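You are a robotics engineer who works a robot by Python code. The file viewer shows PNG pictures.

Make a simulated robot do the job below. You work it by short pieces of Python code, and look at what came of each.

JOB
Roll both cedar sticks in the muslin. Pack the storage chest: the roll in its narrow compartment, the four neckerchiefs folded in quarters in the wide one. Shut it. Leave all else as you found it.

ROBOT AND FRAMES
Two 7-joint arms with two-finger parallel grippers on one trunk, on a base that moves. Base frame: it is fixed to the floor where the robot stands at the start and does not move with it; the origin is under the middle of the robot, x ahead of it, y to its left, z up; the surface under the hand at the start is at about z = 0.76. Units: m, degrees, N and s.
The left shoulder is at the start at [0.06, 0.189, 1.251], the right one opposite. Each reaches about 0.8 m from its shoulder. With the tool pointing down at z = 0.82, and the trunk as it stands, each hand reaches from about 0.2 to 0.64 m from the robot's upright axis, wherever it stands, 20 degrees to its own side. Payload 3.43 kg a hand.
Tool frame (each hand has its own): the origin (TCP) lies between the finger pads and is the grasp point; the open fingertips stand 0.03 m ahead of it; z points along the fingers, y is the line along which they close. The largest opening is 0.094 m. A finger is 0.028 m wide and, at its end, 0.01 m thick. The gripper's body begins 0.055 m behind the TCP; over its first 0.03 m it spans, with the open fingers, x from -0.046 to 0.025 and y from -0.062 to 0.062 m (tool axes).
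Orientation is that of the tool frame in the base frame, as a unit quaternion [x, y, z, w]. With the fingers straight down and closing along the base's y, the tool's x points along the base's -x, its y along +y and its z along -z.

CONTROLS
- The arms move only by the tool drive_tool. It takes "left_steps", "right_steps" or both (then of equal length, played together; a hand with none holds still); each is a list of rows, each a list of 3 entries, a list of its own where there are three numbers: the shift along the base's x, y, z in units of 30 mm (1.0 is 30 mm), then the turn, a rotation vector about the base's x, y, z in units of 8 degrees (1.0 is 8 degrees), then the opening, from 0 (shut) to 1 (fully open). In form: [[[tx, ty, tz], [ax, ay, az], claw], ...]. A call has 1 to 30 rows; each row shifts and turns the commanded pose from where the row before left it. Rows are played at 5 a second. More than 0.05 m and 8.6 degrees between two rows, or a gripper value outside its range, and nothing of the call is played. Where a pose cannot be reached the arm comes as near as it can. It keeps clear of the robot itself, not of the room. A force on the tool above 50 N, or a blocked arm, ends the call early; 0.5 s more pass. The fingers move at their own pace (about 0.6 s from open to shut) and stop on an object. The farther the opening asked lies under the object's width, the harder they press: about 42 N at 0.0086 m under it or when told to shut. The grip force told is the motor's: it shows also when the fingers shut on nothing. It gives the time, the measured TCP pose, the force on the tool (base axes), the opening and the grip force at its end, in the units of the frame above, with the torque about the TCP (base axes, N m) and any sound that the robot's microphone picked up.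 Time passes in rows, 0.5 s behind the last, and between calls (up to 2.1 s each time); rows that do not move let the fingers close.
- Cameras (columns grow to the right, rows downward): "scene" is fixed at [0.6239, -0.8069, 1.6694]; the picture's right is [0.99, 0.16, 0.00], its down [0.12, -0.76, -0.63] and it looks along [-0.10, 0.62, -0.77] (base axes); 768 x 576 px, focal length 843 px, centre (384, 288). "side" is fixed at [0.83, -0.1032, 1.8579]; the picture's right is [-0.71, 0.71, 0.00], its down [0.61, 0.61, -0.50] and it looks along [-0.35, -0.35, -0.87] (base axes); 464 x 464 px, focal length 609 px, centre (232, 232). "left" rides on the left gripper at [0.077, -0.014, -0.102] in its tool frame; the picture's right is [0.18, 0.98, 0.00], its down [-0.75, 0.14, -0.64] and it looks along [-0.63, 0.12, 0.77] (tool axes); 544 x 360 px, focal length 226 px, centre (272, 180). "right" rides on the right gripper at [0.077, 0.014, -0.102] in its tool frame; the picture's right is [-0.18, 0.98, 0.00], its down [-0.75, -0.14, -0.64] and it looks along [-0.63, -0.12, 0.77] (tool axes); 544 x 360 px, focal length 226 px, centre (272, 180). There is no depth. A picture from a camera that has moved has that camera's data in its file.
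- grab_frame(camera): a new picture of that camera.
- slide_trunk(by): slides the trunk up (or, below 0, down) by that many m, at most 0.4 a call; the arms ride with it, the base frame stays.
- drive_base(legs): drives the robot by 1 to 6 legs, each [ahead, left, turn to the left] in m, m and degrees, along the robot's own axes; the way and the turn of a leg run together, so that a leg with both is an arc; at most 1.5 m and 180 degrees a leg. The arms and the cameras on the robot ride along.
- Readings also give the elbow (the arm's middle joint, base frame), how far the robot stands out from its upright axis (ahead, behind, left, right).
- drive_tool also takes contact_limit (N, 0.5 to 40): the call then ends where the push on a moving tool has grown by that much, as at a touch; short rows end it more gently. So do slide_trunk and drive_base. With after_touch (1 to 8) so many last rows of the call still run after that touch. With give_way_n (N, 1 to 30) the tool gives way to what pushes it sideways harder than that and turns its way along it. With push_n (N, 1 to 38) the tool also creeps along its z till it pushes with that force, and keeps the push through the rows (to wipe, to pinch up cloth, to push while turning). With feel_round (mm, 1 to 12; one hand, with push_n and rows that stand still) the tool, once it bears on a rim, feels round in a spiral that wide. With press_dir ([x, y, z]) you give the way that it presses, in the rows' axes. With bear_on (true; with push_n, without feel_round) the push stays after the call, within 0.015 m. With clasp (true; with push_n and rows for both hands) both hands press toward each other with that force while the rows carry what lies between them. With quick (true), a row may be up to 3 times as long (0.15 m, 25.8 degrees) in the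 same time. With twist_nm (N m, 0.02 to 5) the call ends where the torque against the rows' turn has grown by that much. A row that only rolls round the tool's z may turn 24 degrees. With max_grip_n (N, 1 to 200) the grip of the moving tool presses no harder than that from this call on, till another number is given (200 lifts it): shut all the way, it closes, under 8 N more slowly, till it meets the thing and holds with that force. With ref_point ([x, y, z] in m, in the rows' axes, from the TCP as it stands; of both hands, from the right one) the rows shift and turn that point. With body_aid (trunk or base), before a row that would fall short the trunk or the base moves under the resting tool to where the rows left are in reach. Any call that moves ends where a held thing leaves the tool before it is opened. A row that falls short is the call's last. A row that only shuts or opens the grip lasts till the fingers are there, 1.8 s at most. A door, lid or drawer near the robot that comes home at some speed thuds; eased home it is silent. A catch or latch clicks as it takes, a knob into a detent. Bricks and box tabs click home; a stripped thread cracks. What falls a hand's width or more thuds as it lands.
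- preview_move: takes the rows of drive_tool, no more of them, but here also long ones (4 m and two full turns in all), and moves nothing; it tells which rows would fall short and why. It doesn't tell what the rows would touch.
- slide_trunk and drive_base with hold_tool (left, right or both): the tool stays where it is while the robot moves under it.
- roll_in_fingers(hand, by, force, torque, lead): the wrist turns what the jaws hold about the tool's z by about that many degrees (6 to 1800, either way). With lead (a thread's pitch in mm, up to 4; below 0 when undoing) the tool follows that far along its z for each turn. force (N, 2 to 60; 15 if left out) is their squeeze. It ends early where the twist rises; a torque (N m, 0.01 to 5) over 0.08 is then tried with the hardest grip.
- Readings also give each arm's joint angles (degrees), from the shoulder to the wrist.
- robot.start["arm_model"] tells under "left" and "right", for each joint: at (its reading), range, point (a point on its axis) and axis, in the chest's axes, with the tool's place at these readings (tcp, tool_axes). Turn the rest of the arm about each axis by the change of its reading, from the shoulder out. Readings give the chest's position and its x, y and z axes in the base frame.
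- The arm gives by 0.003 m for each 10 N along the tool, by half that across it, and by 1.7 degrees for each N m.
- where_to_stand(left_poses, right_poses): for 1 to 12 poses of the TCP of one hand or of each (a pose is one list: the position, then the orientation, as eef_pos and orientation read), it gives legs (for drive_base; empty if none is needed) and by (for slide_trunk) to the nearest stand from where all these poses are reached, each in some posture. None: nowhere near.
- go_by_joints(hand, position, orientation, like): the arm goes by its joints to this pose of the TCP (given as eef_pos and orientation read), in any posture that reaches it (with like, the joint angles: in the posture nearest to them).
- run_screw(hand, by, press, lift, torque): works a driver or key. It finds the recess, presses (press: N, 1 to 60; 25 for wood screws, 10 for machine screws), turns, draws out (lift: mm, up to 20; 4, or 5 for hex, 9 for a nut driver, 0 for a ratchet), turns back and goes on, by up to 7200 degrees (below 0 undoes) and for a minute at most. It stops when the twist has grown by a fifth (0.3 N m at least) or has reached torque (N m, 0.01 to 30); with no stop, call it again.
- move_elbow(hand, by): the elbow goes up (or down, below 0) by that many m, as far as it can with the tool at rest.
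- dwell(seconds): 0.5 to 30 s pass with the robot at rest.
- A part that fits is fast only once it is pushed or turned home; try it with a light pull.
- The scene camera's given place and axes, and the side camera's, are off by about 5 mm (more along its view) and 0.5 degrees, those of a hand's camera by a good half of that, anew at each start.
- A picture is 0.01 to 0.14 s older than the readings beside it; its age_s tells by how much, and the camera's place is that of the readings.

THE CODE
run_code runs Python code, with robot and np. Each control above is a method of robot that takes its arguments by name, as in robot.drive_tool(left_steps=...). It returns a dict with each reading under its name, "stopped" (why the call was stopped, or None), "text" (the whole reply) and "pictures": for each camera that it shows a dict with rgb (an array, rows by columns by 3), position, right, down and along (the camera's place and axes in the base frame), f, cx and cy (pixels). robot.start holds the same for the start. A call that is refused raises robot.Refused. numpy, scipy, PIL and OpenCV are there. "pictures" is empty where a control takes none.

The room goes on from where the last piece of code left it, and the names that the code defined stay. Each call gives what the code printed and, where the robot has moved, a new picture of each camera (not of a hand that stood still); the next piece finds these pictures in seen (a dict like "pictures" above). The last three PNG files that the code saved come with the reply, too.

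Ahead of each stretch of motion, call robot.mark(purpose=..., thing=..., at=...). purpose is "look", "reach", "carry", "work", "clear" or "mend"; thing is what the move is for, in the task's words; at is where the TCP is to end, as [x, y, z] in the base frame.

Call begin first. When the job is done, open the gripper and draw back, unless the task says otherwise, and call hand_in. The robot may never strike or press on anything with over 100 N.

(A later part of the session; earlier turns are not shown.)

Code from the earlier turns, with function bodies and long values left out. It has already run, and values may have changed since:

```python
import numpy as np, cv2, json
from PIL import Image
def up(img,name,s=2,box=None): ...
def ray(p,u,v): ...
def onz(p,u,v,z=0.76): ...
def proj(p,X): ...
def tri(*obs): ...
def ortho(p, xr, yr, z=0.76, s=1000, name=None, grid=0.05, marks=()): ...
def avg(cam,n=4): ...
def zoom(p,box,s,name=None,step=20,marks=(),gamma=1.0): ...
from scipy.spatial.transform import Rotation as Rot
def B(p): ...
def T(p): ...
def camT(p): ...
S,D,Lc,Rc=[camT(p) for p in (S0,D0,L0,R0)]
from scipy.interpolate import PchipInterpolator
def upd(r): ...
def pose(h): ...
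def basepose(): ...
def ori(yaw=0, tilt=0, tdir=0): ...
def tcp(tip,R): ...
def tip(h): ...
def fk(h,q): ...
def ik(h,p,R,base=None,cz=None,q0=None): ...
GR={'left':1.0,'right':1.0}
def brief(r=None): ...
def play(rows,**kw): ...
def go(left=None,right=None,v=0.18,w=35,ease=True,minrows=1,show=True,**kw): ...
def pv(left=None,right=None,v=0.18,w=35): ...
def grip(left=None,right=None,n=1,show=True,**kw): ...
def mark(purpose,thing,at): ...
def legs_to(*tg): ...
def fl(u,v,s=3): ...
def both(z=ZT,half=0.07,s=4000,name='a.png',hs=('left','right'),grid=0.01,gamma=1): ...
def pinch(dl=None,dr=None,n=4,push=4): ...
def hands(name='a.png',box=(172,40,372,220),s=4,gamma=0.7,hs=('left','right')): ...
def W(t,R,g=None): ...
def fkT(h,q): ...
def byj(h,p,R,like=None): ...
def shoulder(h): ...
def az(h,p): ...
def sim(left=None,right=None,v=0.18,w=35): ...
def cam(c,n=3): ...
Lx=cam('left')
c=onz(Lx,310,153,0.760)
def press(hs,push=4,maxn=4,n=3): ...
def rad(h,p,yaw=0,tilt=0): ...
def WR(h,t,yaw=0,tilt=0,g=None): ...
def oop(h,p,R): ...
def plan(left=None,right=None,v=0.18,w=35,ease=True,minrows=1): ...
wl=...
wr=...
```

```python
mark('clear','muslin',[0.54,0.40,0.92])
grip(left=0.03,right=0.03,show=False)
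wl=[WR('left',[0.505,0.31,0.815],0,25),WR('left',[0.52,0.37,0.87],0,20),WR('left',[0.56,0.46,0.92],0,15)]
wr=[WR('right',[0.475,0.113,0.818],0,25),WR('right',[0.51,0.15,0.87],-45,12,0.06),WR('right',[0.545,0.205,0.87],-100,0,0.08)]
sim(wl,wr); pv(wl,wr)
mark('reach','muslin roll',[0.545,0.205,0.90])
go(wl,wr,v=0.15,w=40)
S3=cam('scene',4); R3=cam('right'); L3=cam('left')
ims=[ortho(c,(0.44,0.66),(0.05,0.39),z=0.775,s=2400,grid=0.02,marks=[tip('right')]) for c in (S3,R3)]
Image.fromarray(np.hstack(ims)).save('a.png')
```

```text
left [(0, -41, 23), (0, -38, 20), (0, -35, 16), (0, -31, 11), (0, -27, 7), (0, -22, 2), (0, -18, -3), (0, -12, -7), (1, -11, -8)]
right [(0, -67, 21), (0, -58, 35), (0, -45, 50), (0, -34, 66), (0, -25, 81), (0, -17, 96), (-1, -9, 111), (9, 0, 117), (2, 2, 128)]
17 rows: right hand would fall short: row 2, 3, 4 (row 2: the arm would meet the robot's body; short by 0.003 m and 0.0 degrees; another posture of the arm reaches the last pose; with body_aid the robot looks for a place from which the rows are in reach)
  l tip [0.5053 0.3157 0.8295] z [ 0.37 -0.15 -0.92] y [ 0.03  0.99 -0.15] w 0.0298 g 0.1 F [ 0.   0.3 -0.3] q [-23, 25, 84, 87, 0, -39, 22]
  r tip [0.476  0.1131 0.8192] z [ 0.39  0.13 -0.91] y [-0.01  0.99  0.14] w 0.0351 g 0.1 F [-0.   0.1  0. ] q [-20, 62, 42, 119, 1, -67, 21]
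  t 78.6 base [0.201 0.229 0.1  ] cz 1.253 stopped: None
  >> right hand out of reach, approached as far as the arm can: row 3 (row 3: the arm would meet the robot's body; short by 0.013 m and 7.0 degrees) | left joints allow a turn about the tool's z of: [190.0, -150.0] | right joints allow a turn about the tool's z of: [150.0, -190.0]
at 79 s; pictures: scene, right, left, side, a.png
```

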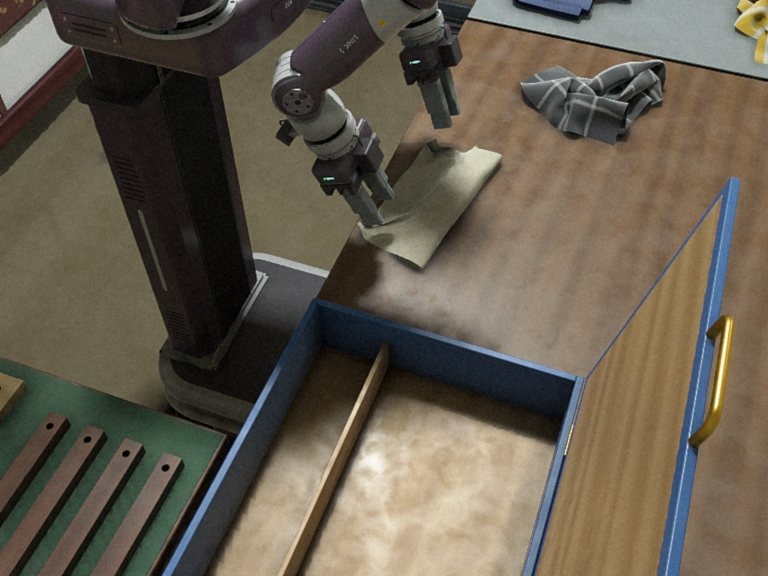

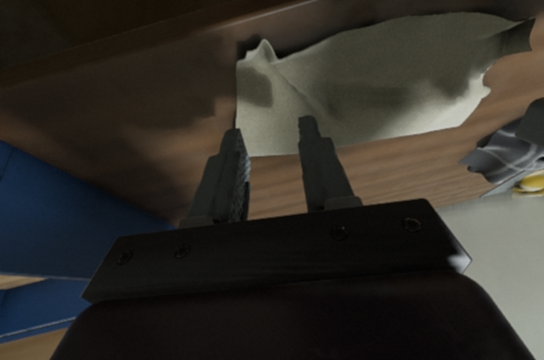

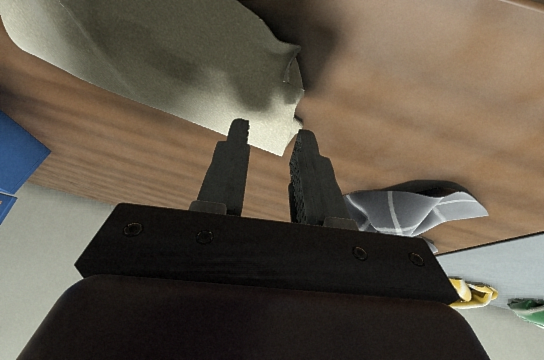

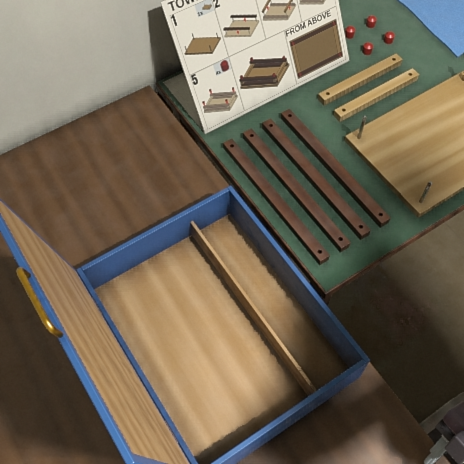

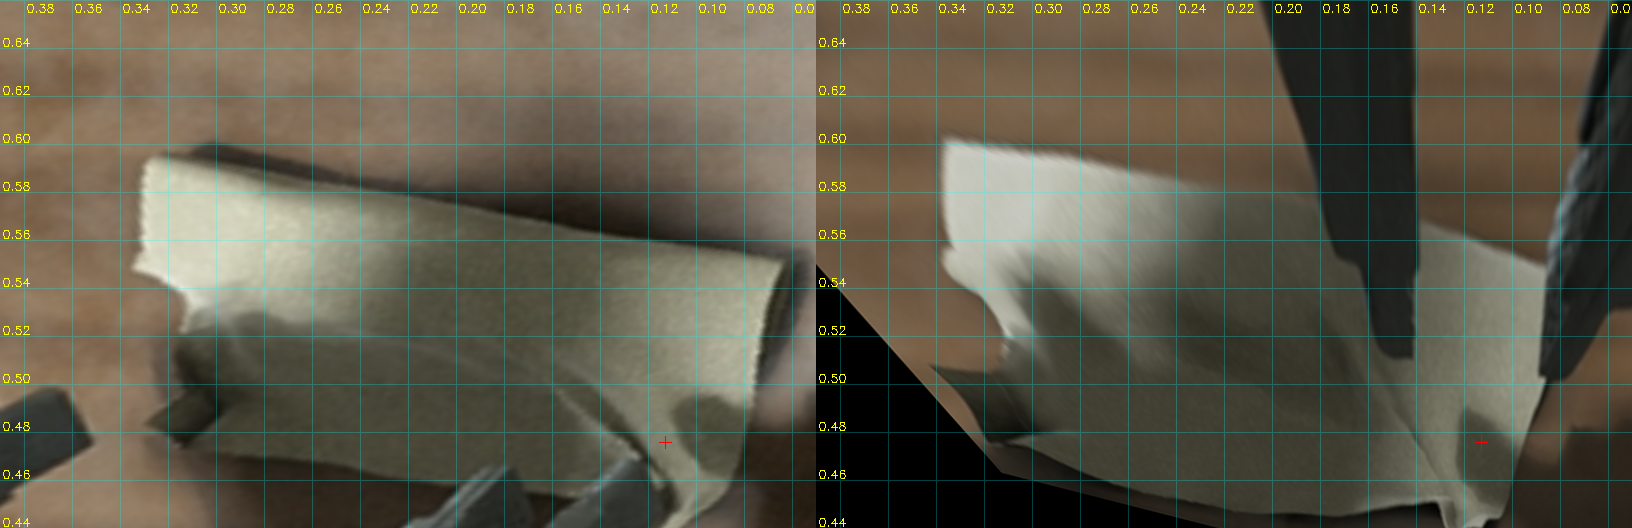

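```python
def safe(left=None,right=None,v=0.18,w=35,**kw):
    rows=plan(left,right,v,w); n=len(next(iter(rows.values()))); k=int(np.ceil(n/30)); new={}
    for a,b in rows.items():
        new[a]=[]
        for i in range(0,n,k):
            c=b[i:i+k]; R=Rot.identity()
            for x in c: R=Rot.from_rotvec(np.radians(np.array(x[1])*8))*R
            new[a].append([np.sum([x[0] for x in c],0).tolist(),(np.degrees(R.as_rotvec())/8).tolist(),c[-1][2]])
    t=robot.preview_move(**new)['text']
    if 'every row is in reach' not in t: raise RuntimeError('NOT MOVED (%d rows/%d): '%(n,k)+t)
    return go(left,right,v,w,**kw)
wl=[WR('left',[0.52,0.37,0.87],0,20),WR('left',[0.56,0.46,0.92],0,15)]
wr=[WR('right',[0.515,0.14,0.845],-20,8,0.05),WR('right',[0.553,0.213,0.85],-99,0,0.08)]
safe(wl,wr,v=0.15,w=40)
S3=cam('scene',4); R3=cam('right'); L3=cam('left')
ims=[ortho(c,(0.44,0.66),(0.05,0.39),z=0.78,s=2400,grid=0.02,marks=[tip('right')]) for c in (L3,R3)]
Image.fromarray(np.hstack(ims)).save('a.png')
```

```text
l tip [0.5601 0.4606 0.9193] z [ 0.26  0.03 -0.96] y [-0.    1.    0.03] w 0.0298 g 0.1 F [-0.1 -0.2 -0.4] q [9, 9, 66, 101, -2, -12, -7]
  r tip [0.5521 0.2141 0.8505] z [-0.01  0.   -1.  ] y [ 0.99 -0.16 -0.01] w 0.0783 g 0.0 F [0.  0.  0.1] q [-31, 61, 7, 111, 16, 1, 115]
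  t 82.8 base [0.201 0.229 0.1  ] cz 1.2528 stopped: None
  >> left joints allow a turn about the tool's z of: [320.0, -180.0] | right joints allow a turn about the tool's z of: [200.0, -360.0]
at 83 s; pictures: scene, right, left, side, a.png
```

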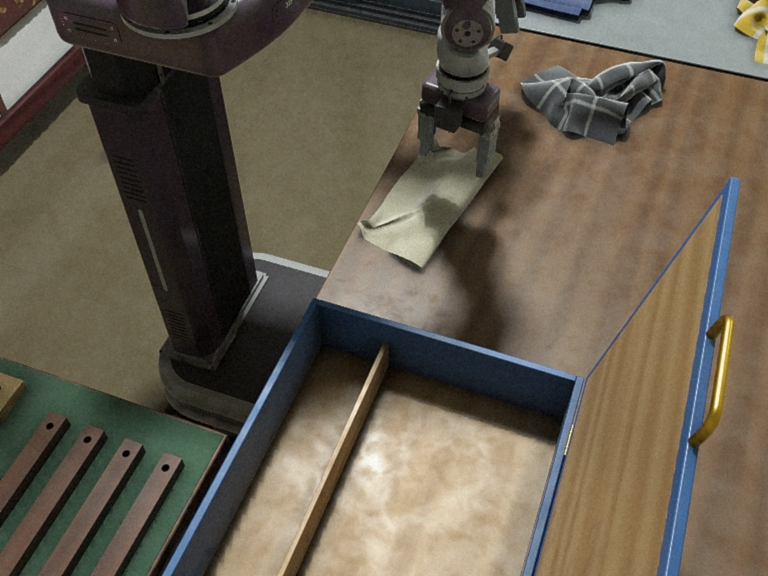

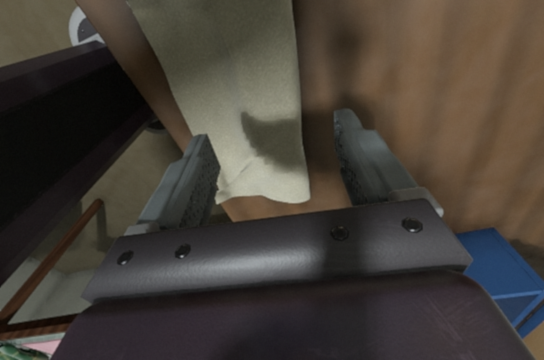

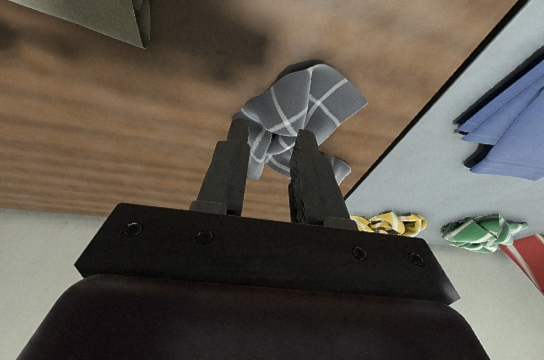

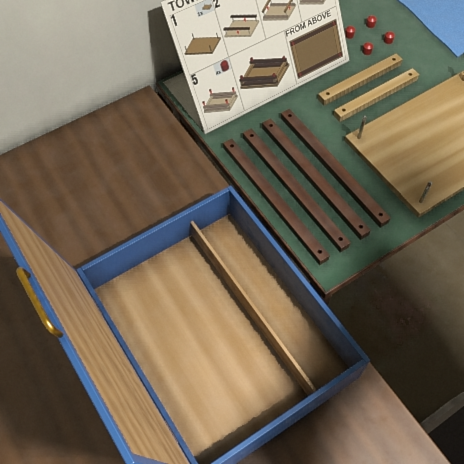

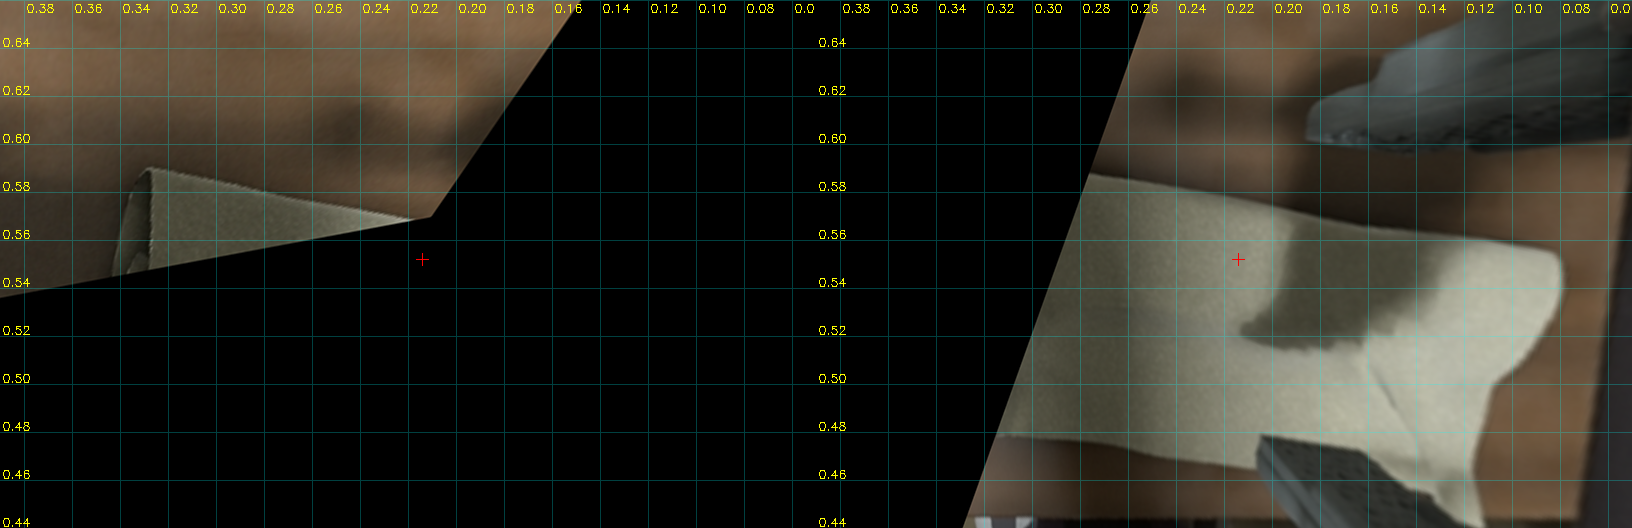

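```python
mark('reach','muslin roll',[0.554,0.214,0.799])
go(None,[W([0.554,0.214,0.80],ori(-99),0.068),W([0.554,0.214,0.769],ori(-99),0.068)],v=[0.12,0.05],show=False)
grip(right=0.03)
hands(box=(72,0,472,230),s=3,hs=('right',))
```

```text
l tip [0.56   0.4602 0.9194] z [ 0.26  0.03 -0.96] y [-0.    1.    0.03] w 0.0298 g 0.0 F [-0.1 -0.1 -0.2] q [9, 9, 66, 101, -2, -12, -7]
  r tip [0.5523 0.2143 0.7688] z [-0. -0. -1.] y [ 0.99 -0.16 -0.  ] w 0.0391 g 36.4 F [-1.5  0.   2.4] q [-31, 68, 24, 88, 17, 0, 113]
  t 85.1 base [0.201 0.229 0.1  ] cz 1.2528 stopped: None
  >> right joints allow a turn about the tool's z of: [200.0, -300.0]
at 85 s; pictures: scene, right, side, a.png
```

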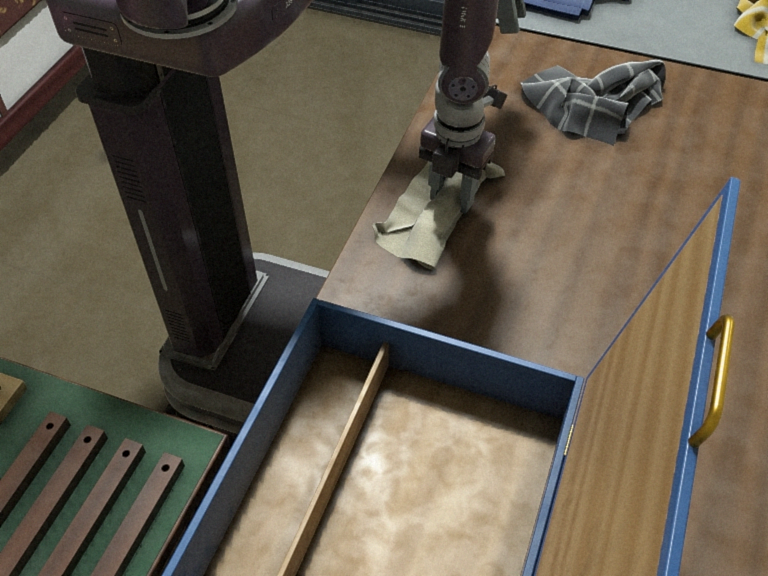

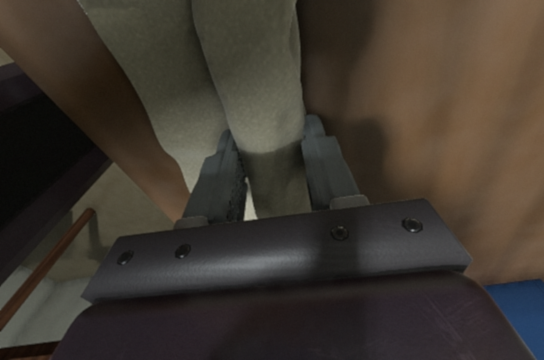

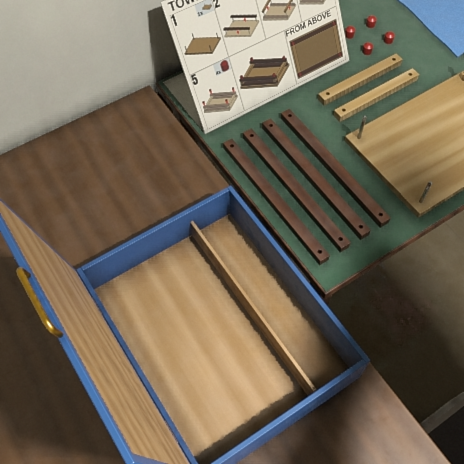

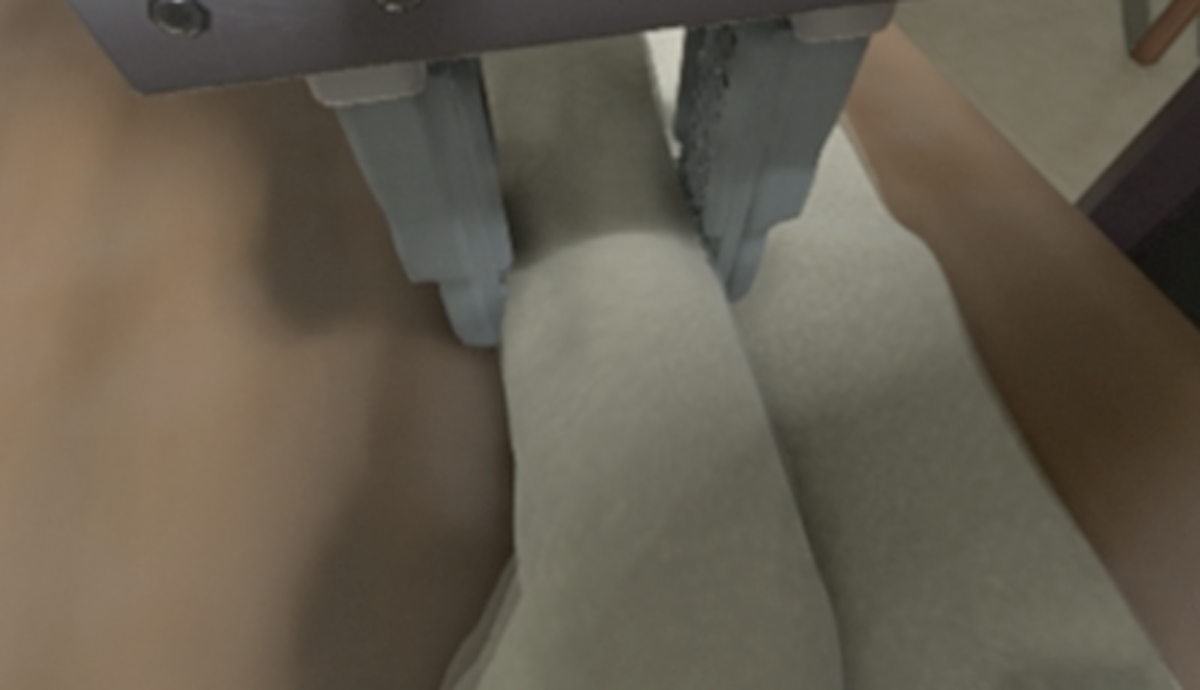

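```python
wr=[W([0.556,0.21,0.85],ori(-98)),W([0.575,0.12,0.935],ori(-95)),W([0.60,-0.12,0.945],ori(-91)),W([0.60,-0.28,0.925],ori(-90.5))]
sim(None,wr)
mark('carry','muslin roll',[0.51,-0.30,0.81])
safe(None,wr,v=[0.1,0.16,0.16,0.14])
S3=cam('scene',4); D3=cam('side',4); R3=cam('right')
zoom(S3,(250,250,560,576),4,'a.png',gamma=0.8)
zoom(D3,(100,170,380,464),4,'b.png',gamma=0.8)
ortho(R3,(0.42,0.70),(-0.56,-0.2),z=0.82,s=2400,grid=0.02,marks=[tip('right')],name='c.png')
```

```text
right [(14, 0, 114), (1, 4, 122), (0, 7, 110), (0, 7, 98), (0, 10, 84), (0, 14, 71), (0, 19, 61), (0, 26, 52), (0, 31, 47)]
  l tip [0.5601 0.4581 0.9199] z [ 0.26  0.03 -0.96] y [-0.    1.    0.04] w 0.0298 g 0.1 F [-0.1  0.2 -0.2] q [9, 9, 66, 101, -2, -12, -7]
  r tip [ 0.6008 -0.2821  0.9237] z [-0.    0.01 -1.  ] y [ 1.   -0.01 -0.  ] w 0.0386 g 35.7 F [-3.7  0.6 -1.6] q [44, 62, -1, 87, 1, 32, 47]
  t 90.6 base [0.201 0.229 0.1  ] cz 1.2529 stopped: None
  >> right joints allow a turn about the tool's z of: [120.0, -220.0]
at 92 s; pictures: scene, right, side, a.png, b.png, c.png
```

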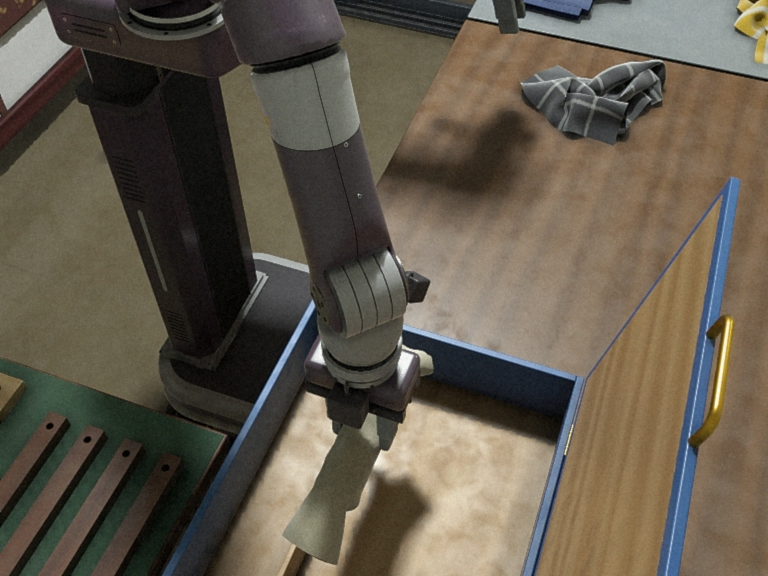

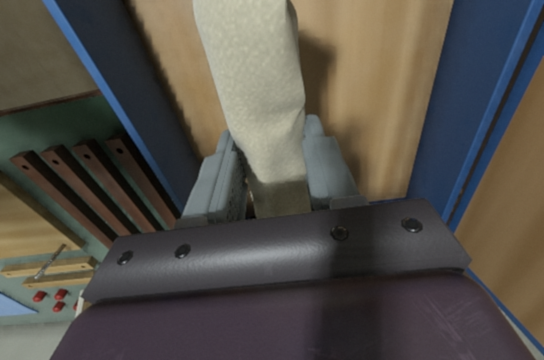

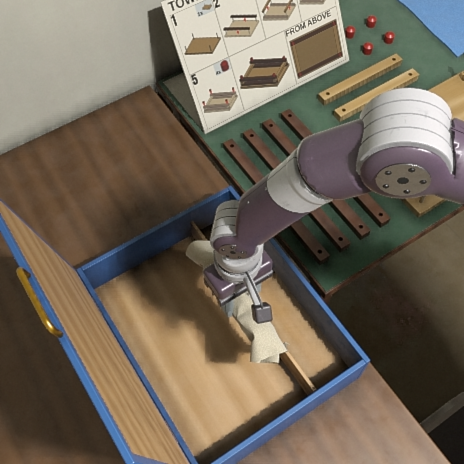

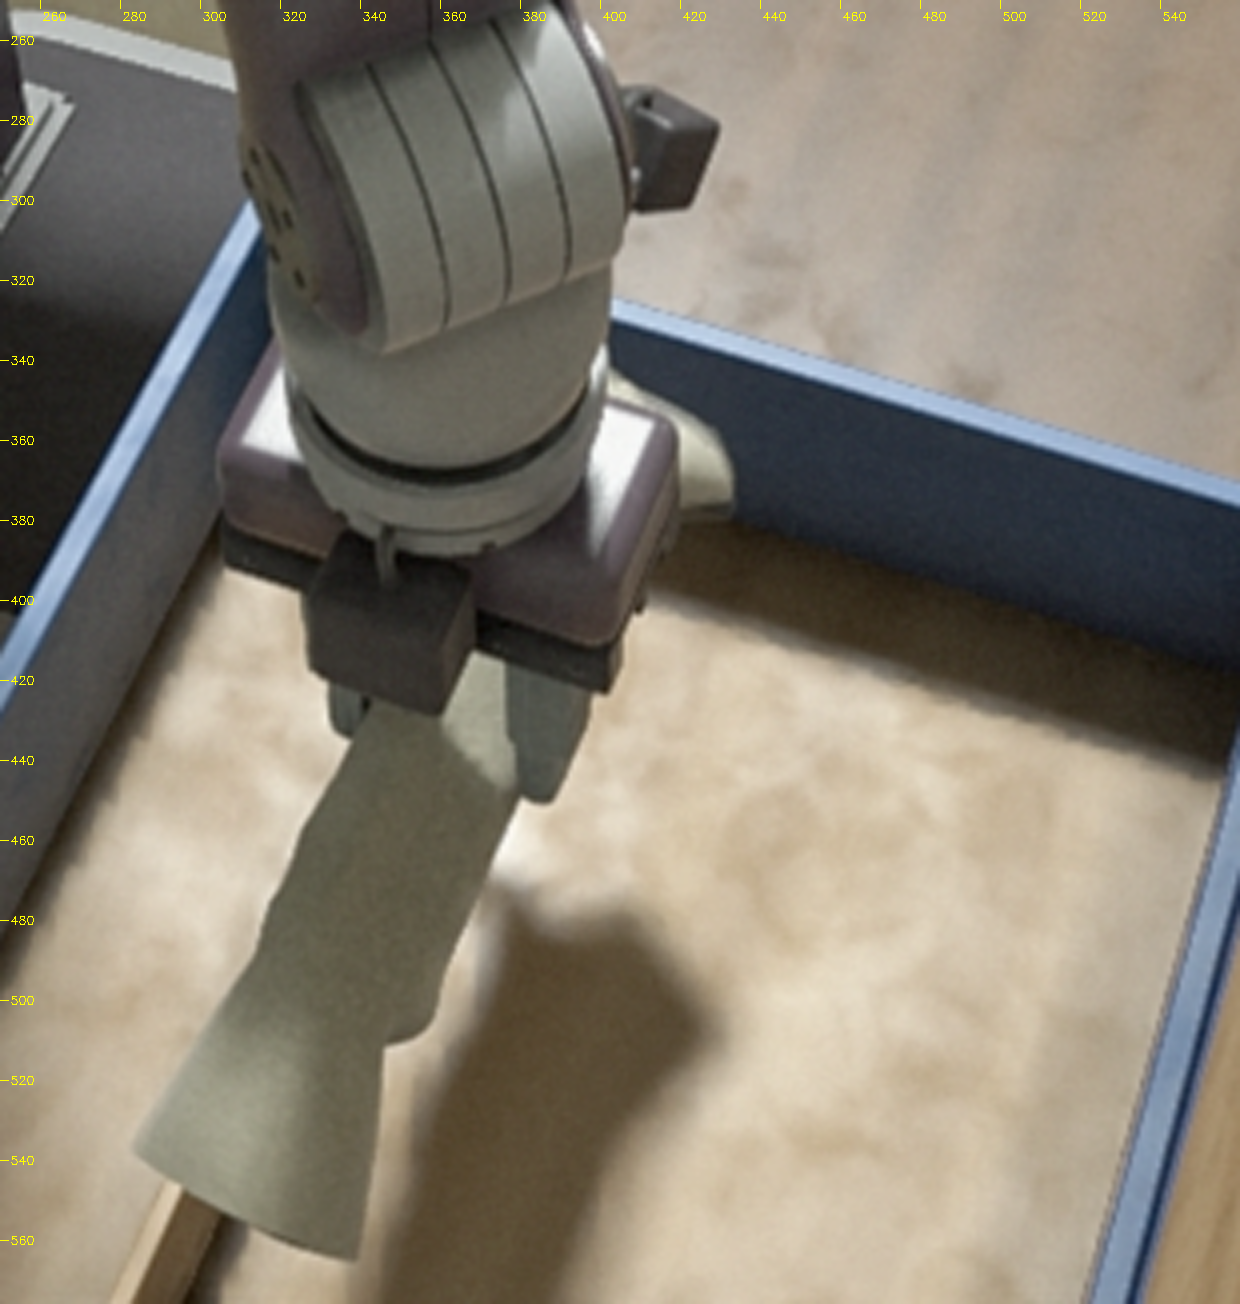

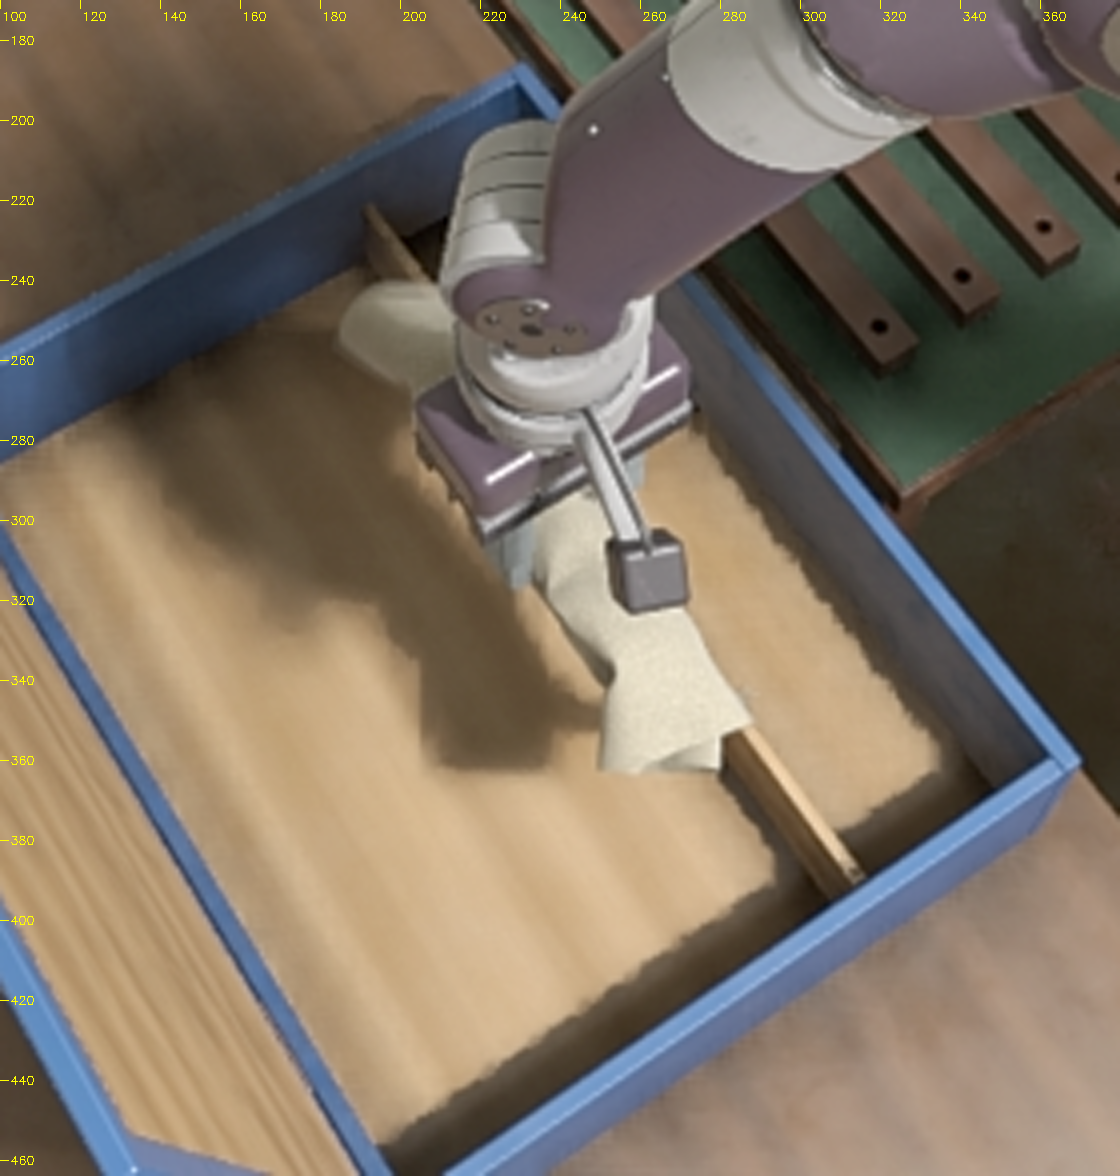

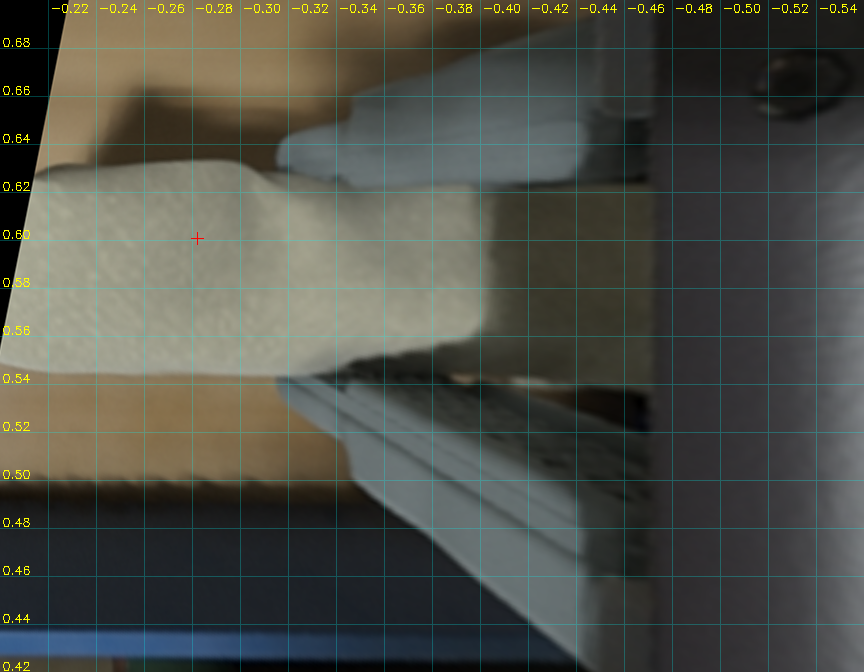

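```python
def in_tool(c,h,u,v,x=0.014):
    p,R=pose(h); o,d=ray(c,u,v); o=R.T@(o-p); d=R.T@d; return o+d*(x-o[0])/d[0]
for uv in [(318,118),(325,137),(332,139),(352,180),(358,197),(368,199),(370,206),(303,128),(311,208),(224,135),(216,153),(203,158),(183,216),(176,222)]:
    print(uv,in_tool(R3,'right',*uv))
ims=[]
for c,z in ((S3,0.82),(D3,0.82),(S,0.82),(S,0.852),(D,0.852),(R3,0.852)):
    ims.append(ortho(c,(0.44,0.58),(-0.54,-0.07),z=z,s=3000,grid=0.01))
Image.fromarray(np.vstack([ims[2],ims[1],ims[0]])).save('a.png')
Image.fromarray(np.vstack([ims[3][240:],ims[4][240:],ims[5][240:]])).save('b.png')
```

```text
(318, 118) [0.014  0.0293 0.0245]
(325, 137) [0.014  0.0294 0.0019]
(332, 139) [ 0.014   0.0323 -0.0011]
(352, 180) [ 0.014   0.0336 -0.0334]
(358, 197) [ 0.014   0.0332 -0.0428]
(368, 199) [ 0.014   0.0362 -0.0444]
(370, 206) [ 0.014   0.0358 -0.0477]
(303, 128) [0.014  0.0195 0.0153]
(311, 208) [ 0.014   0.016  -0.0453]
(224, 135) [ 0.014  -0.0285  0.0233]
(216, 153) [ 0.014  -0.0297  0.0035]
(203, 158) [ 0.014  -0.0365  0.0005]
(183, 216) [ 0.014  -0.0348 -0.041 ]
(176, 222) [ 0.014  -0.0368 -0.0438]
at 92 s; pictures: a.png, b.png
```

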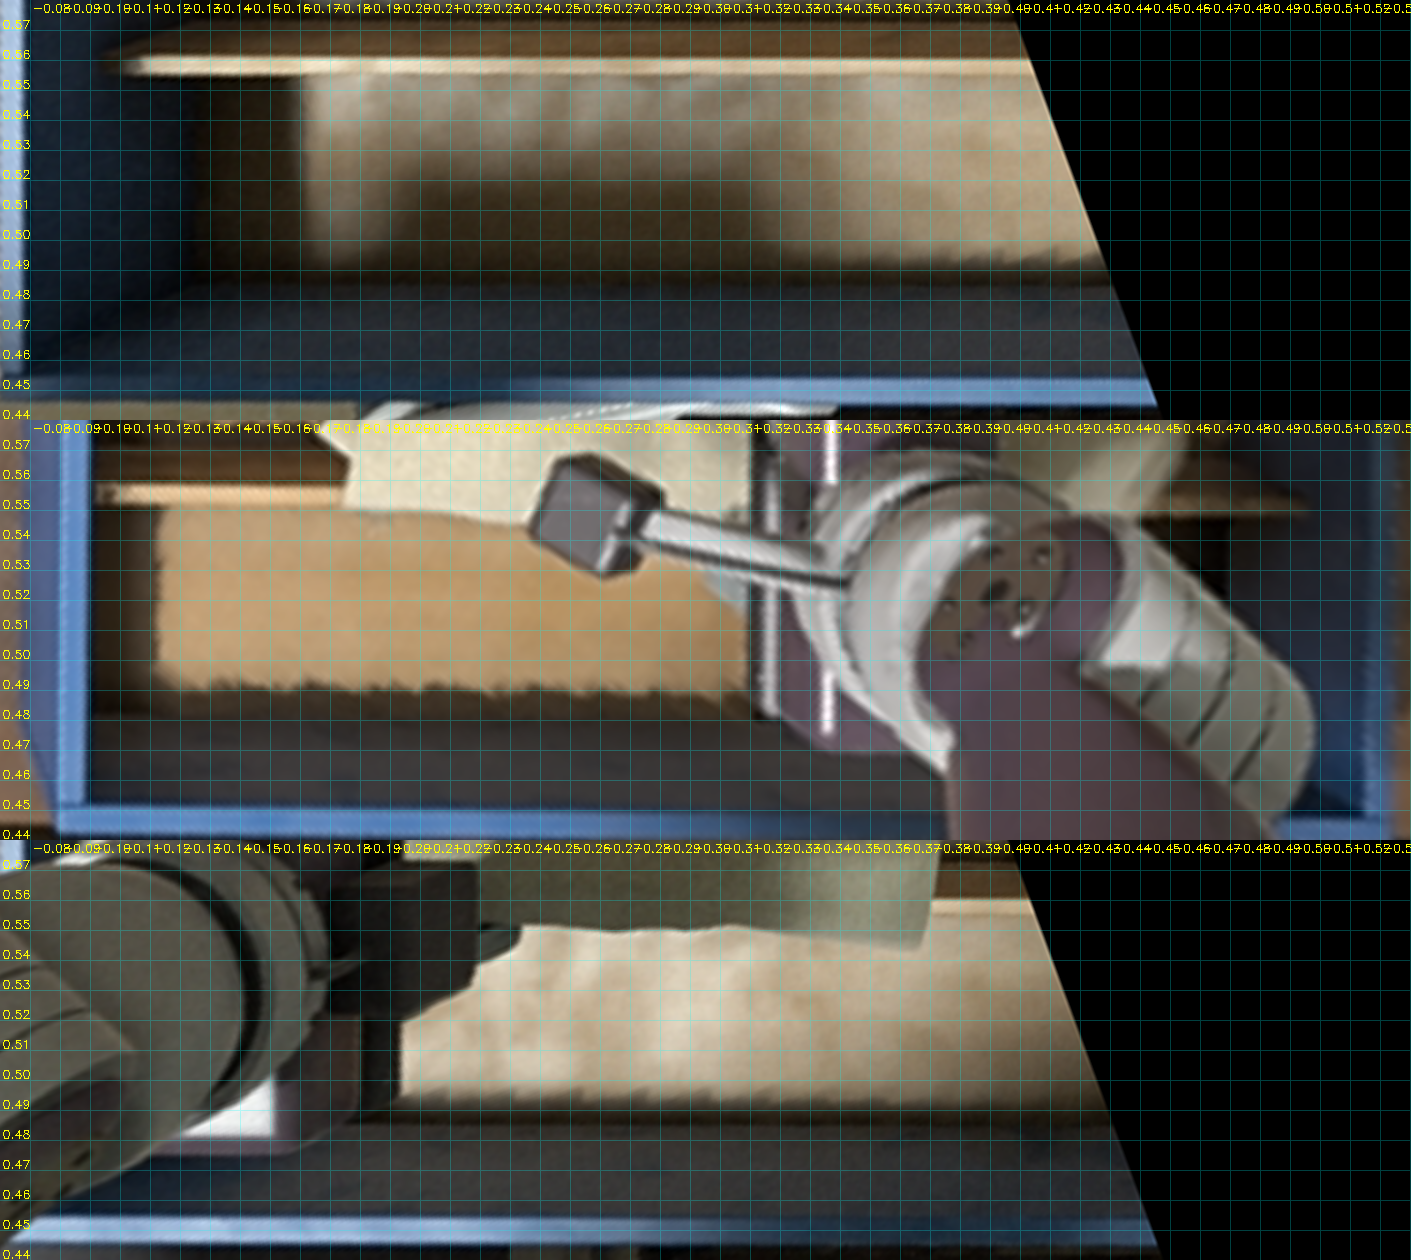

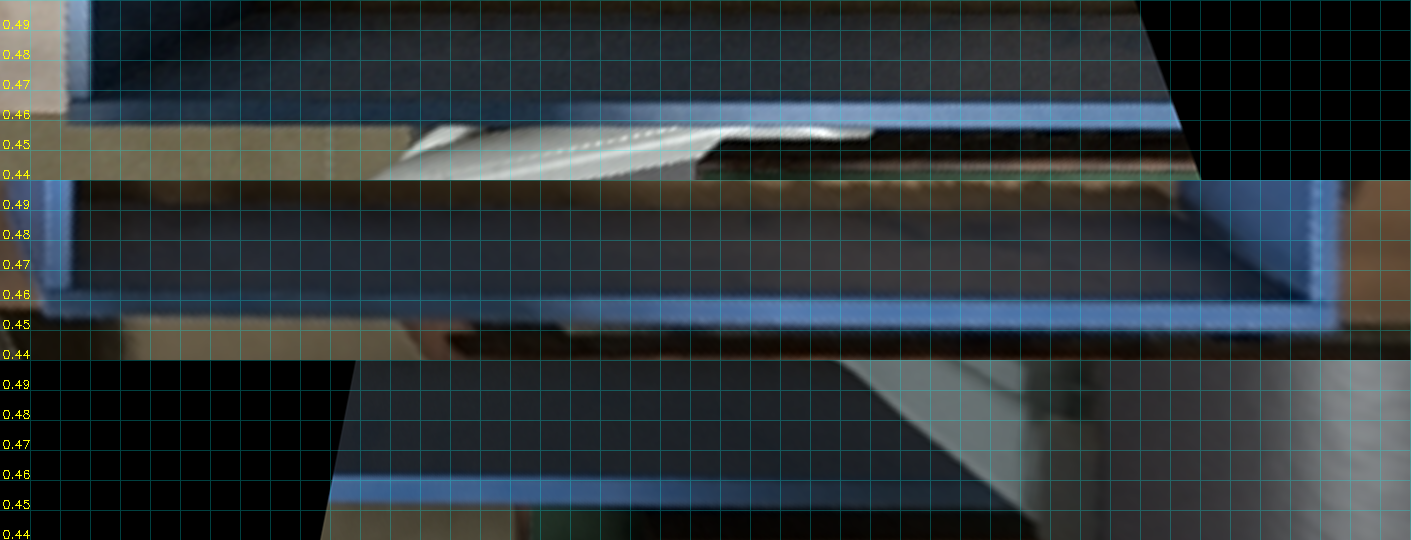

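```python
R=ori(-90.7)
wr=[W([0.615,-0.30,0.87],R),W([0.605,-0.30,0.842],R),W([0.56,-0.30,0.838],R),W([0.53,-0.30,0.837],R),W([0.514,-0.30,0.826],R),W([0.509,-0.30,0.803],R),W([0.505,-0.30,0.790],R)]
safe(None,wr,v=[0.1,0.08,0.07,0.06,0.06,0.06,0.05])
go(None,[W([0.504,-0.30,0.772],R)],v=0.025,contact_limit=2.5)
S3=cam('scene',4); D3=cam('side',4)
zoom(S3,(170,300,420,576),4,'a.png',gamma=0.7)
zoom(D3,(180,170,380,420),5,'b.png',gamma=0.7)
```

```text
l tip [0.56   0.4583 0.9198] z [ 0.26  0.03 -0.96] y [-0.    1.    0.04] w 0.0298 g 0.0 F [ 0.3  0.3 -0.3] q [8, 10, 66, 101, -2, -12, -7]
  r tip [ 0.505  -0.2997  0.7907] z [ 0. -0. -1.] y [ 1.   -0.01  0.  ] w 0.0389 g 35.8 F [-0.6  0.3 -2.5] q [54, 75, 8, 83, 0, 14, 37]
  t 98.1 base [0.201 0.229 0.1  ] cz 1.2529 stopped: None
  >> right joints allow a turn about the tool's z of: [140.0, -210.0]
  l tip [0.56   0.4583 0.9198] z [ 0.26  0.03 -0.96] y [-0.    1.    0.04] w 0.0298 g 0.2 F [-0.1  0.3 -0.3] q [8, 10, 66, 101, -2, -12, -7]
  r tip [ 0.505  -0.2995  0.7902] z [ 0.   -0.01 -1.  ] y [ 1.   -0.01  0.  ] w 0.0389 g 35.5 F [-3.6  0.   0.9] q [54, 75, 8, 83, 0, 14, 37]
  t 98.8 base [0.201 0.229 0.1  ] cz 1.2529 stopped: stopped in row 1 (right hand): the force on the tool changed by as much as was asked; the commanded pose now lies on the row's line, as far along as the tool got
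  >> right joints allow a turn about the tool's z of: [140.0, -210.0] | stopped in row 1 (right hand): the force on the tool changed by as much as was asked; the commanded pose now lies on the row's line, as far along as the tool got
at 100 s; pictures: scene, right, side, a.png, b.png
```

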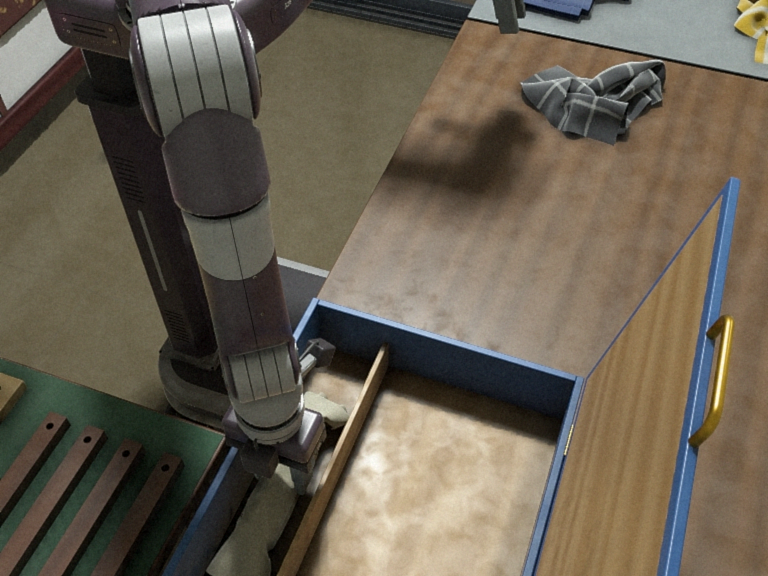

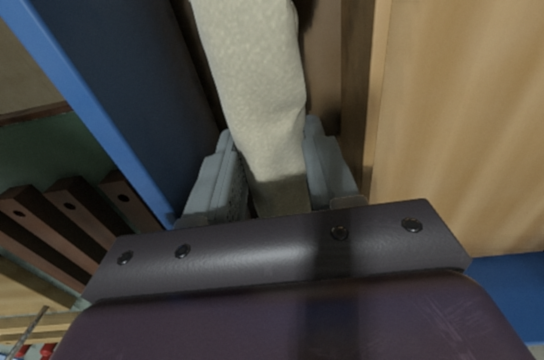

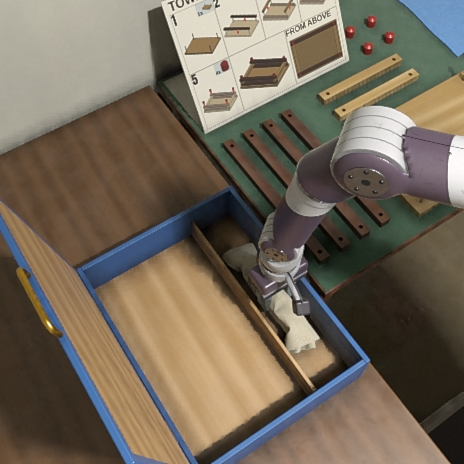

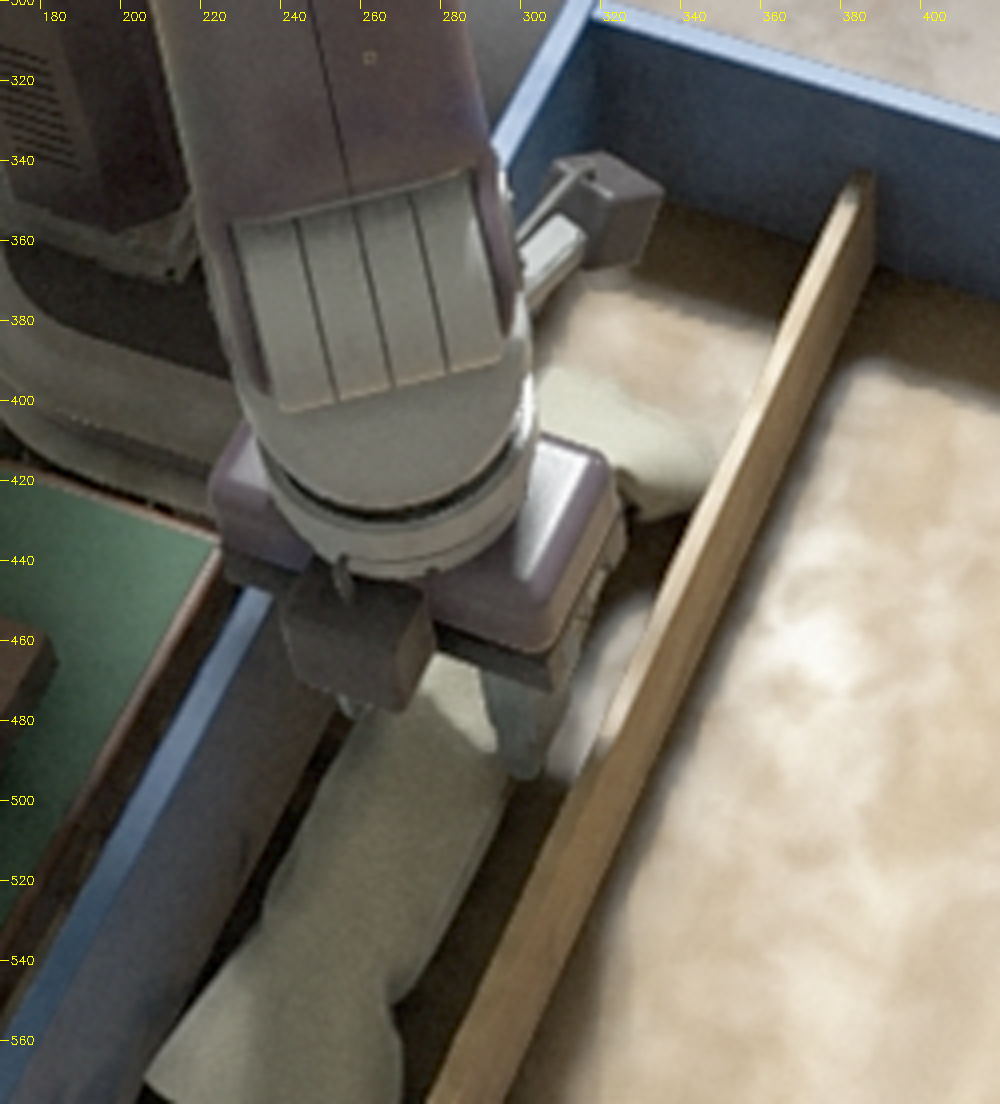

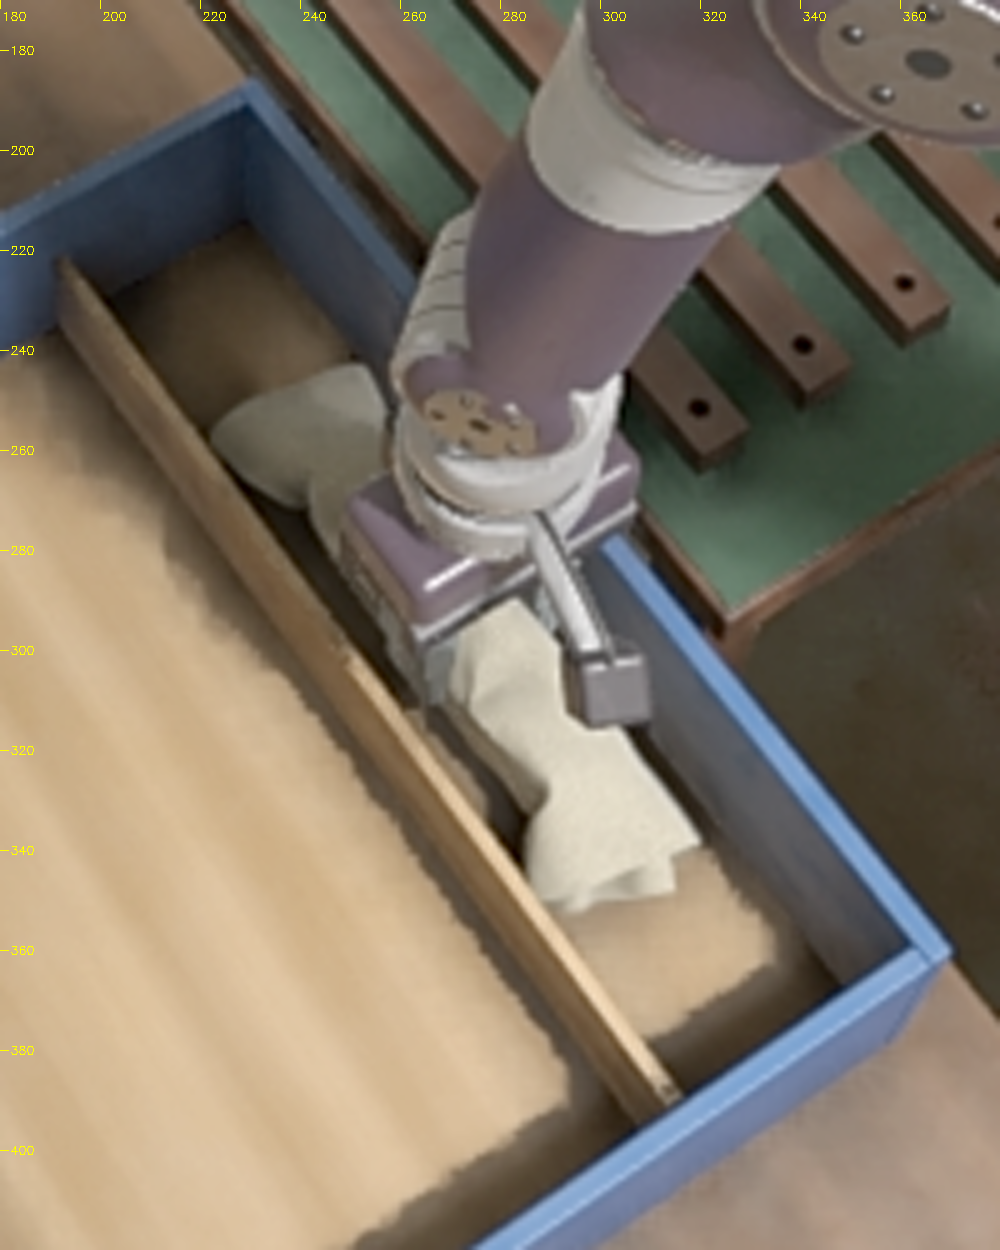

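```python
go(None,[W([0.505,-0.30,0.776],R)],v=0.025,contact_limit=9)
r=upd(robot.dwell(seconds=0.6)); brief()
```

```text
l tip [0.5598 0.459  0.9198] z [ 0.26  0.03 -0.96] y [-0.    1.    0.04] w 0.0298 g 0.2 F [-0.   0.1 -0.3] q [8, 10, 66, 101, -2, -12, -7]
  r tip [ 0.5051 -0.3006  0.7793] z [ 0.01 -0.   -1.  ] y [ 1.   -0.01  0.01] w 0.0389 g 35.8 F [-2.5  0.6  7.8] q [54, 77, 8, 81, 1, 14, 36]
  t 103.2 base [0.201 0.229 0.1  ] cz 1.2532 stopped: None
  >> right joints allow a turn about the tool's z of: [140.0, -210.0]
  l tip [0.5598 0.459  0.9198] z [ 0.26  0.03 -0.96] y [-0.    1.    0.04] w 0.0298 g 0.1 F [ 0.1  0.3 -0.4] q [8, 10, 66, 101, -2, -12, -7]
  r tip [ 0.505  -0.3006  0.7793] z [ 0. -0. -1.] y [ 1.   -0.01  0.  ] w 0.0389 g 35.4 F [-1.7  0.1  6.9] q [54, 77, 8, 81, 1, 14, 36]
  t 103.9 base [0.201 0.229 0.1  ] cz 1.2531 stopped: None
at 104 s; pictures: scene, right, side
```

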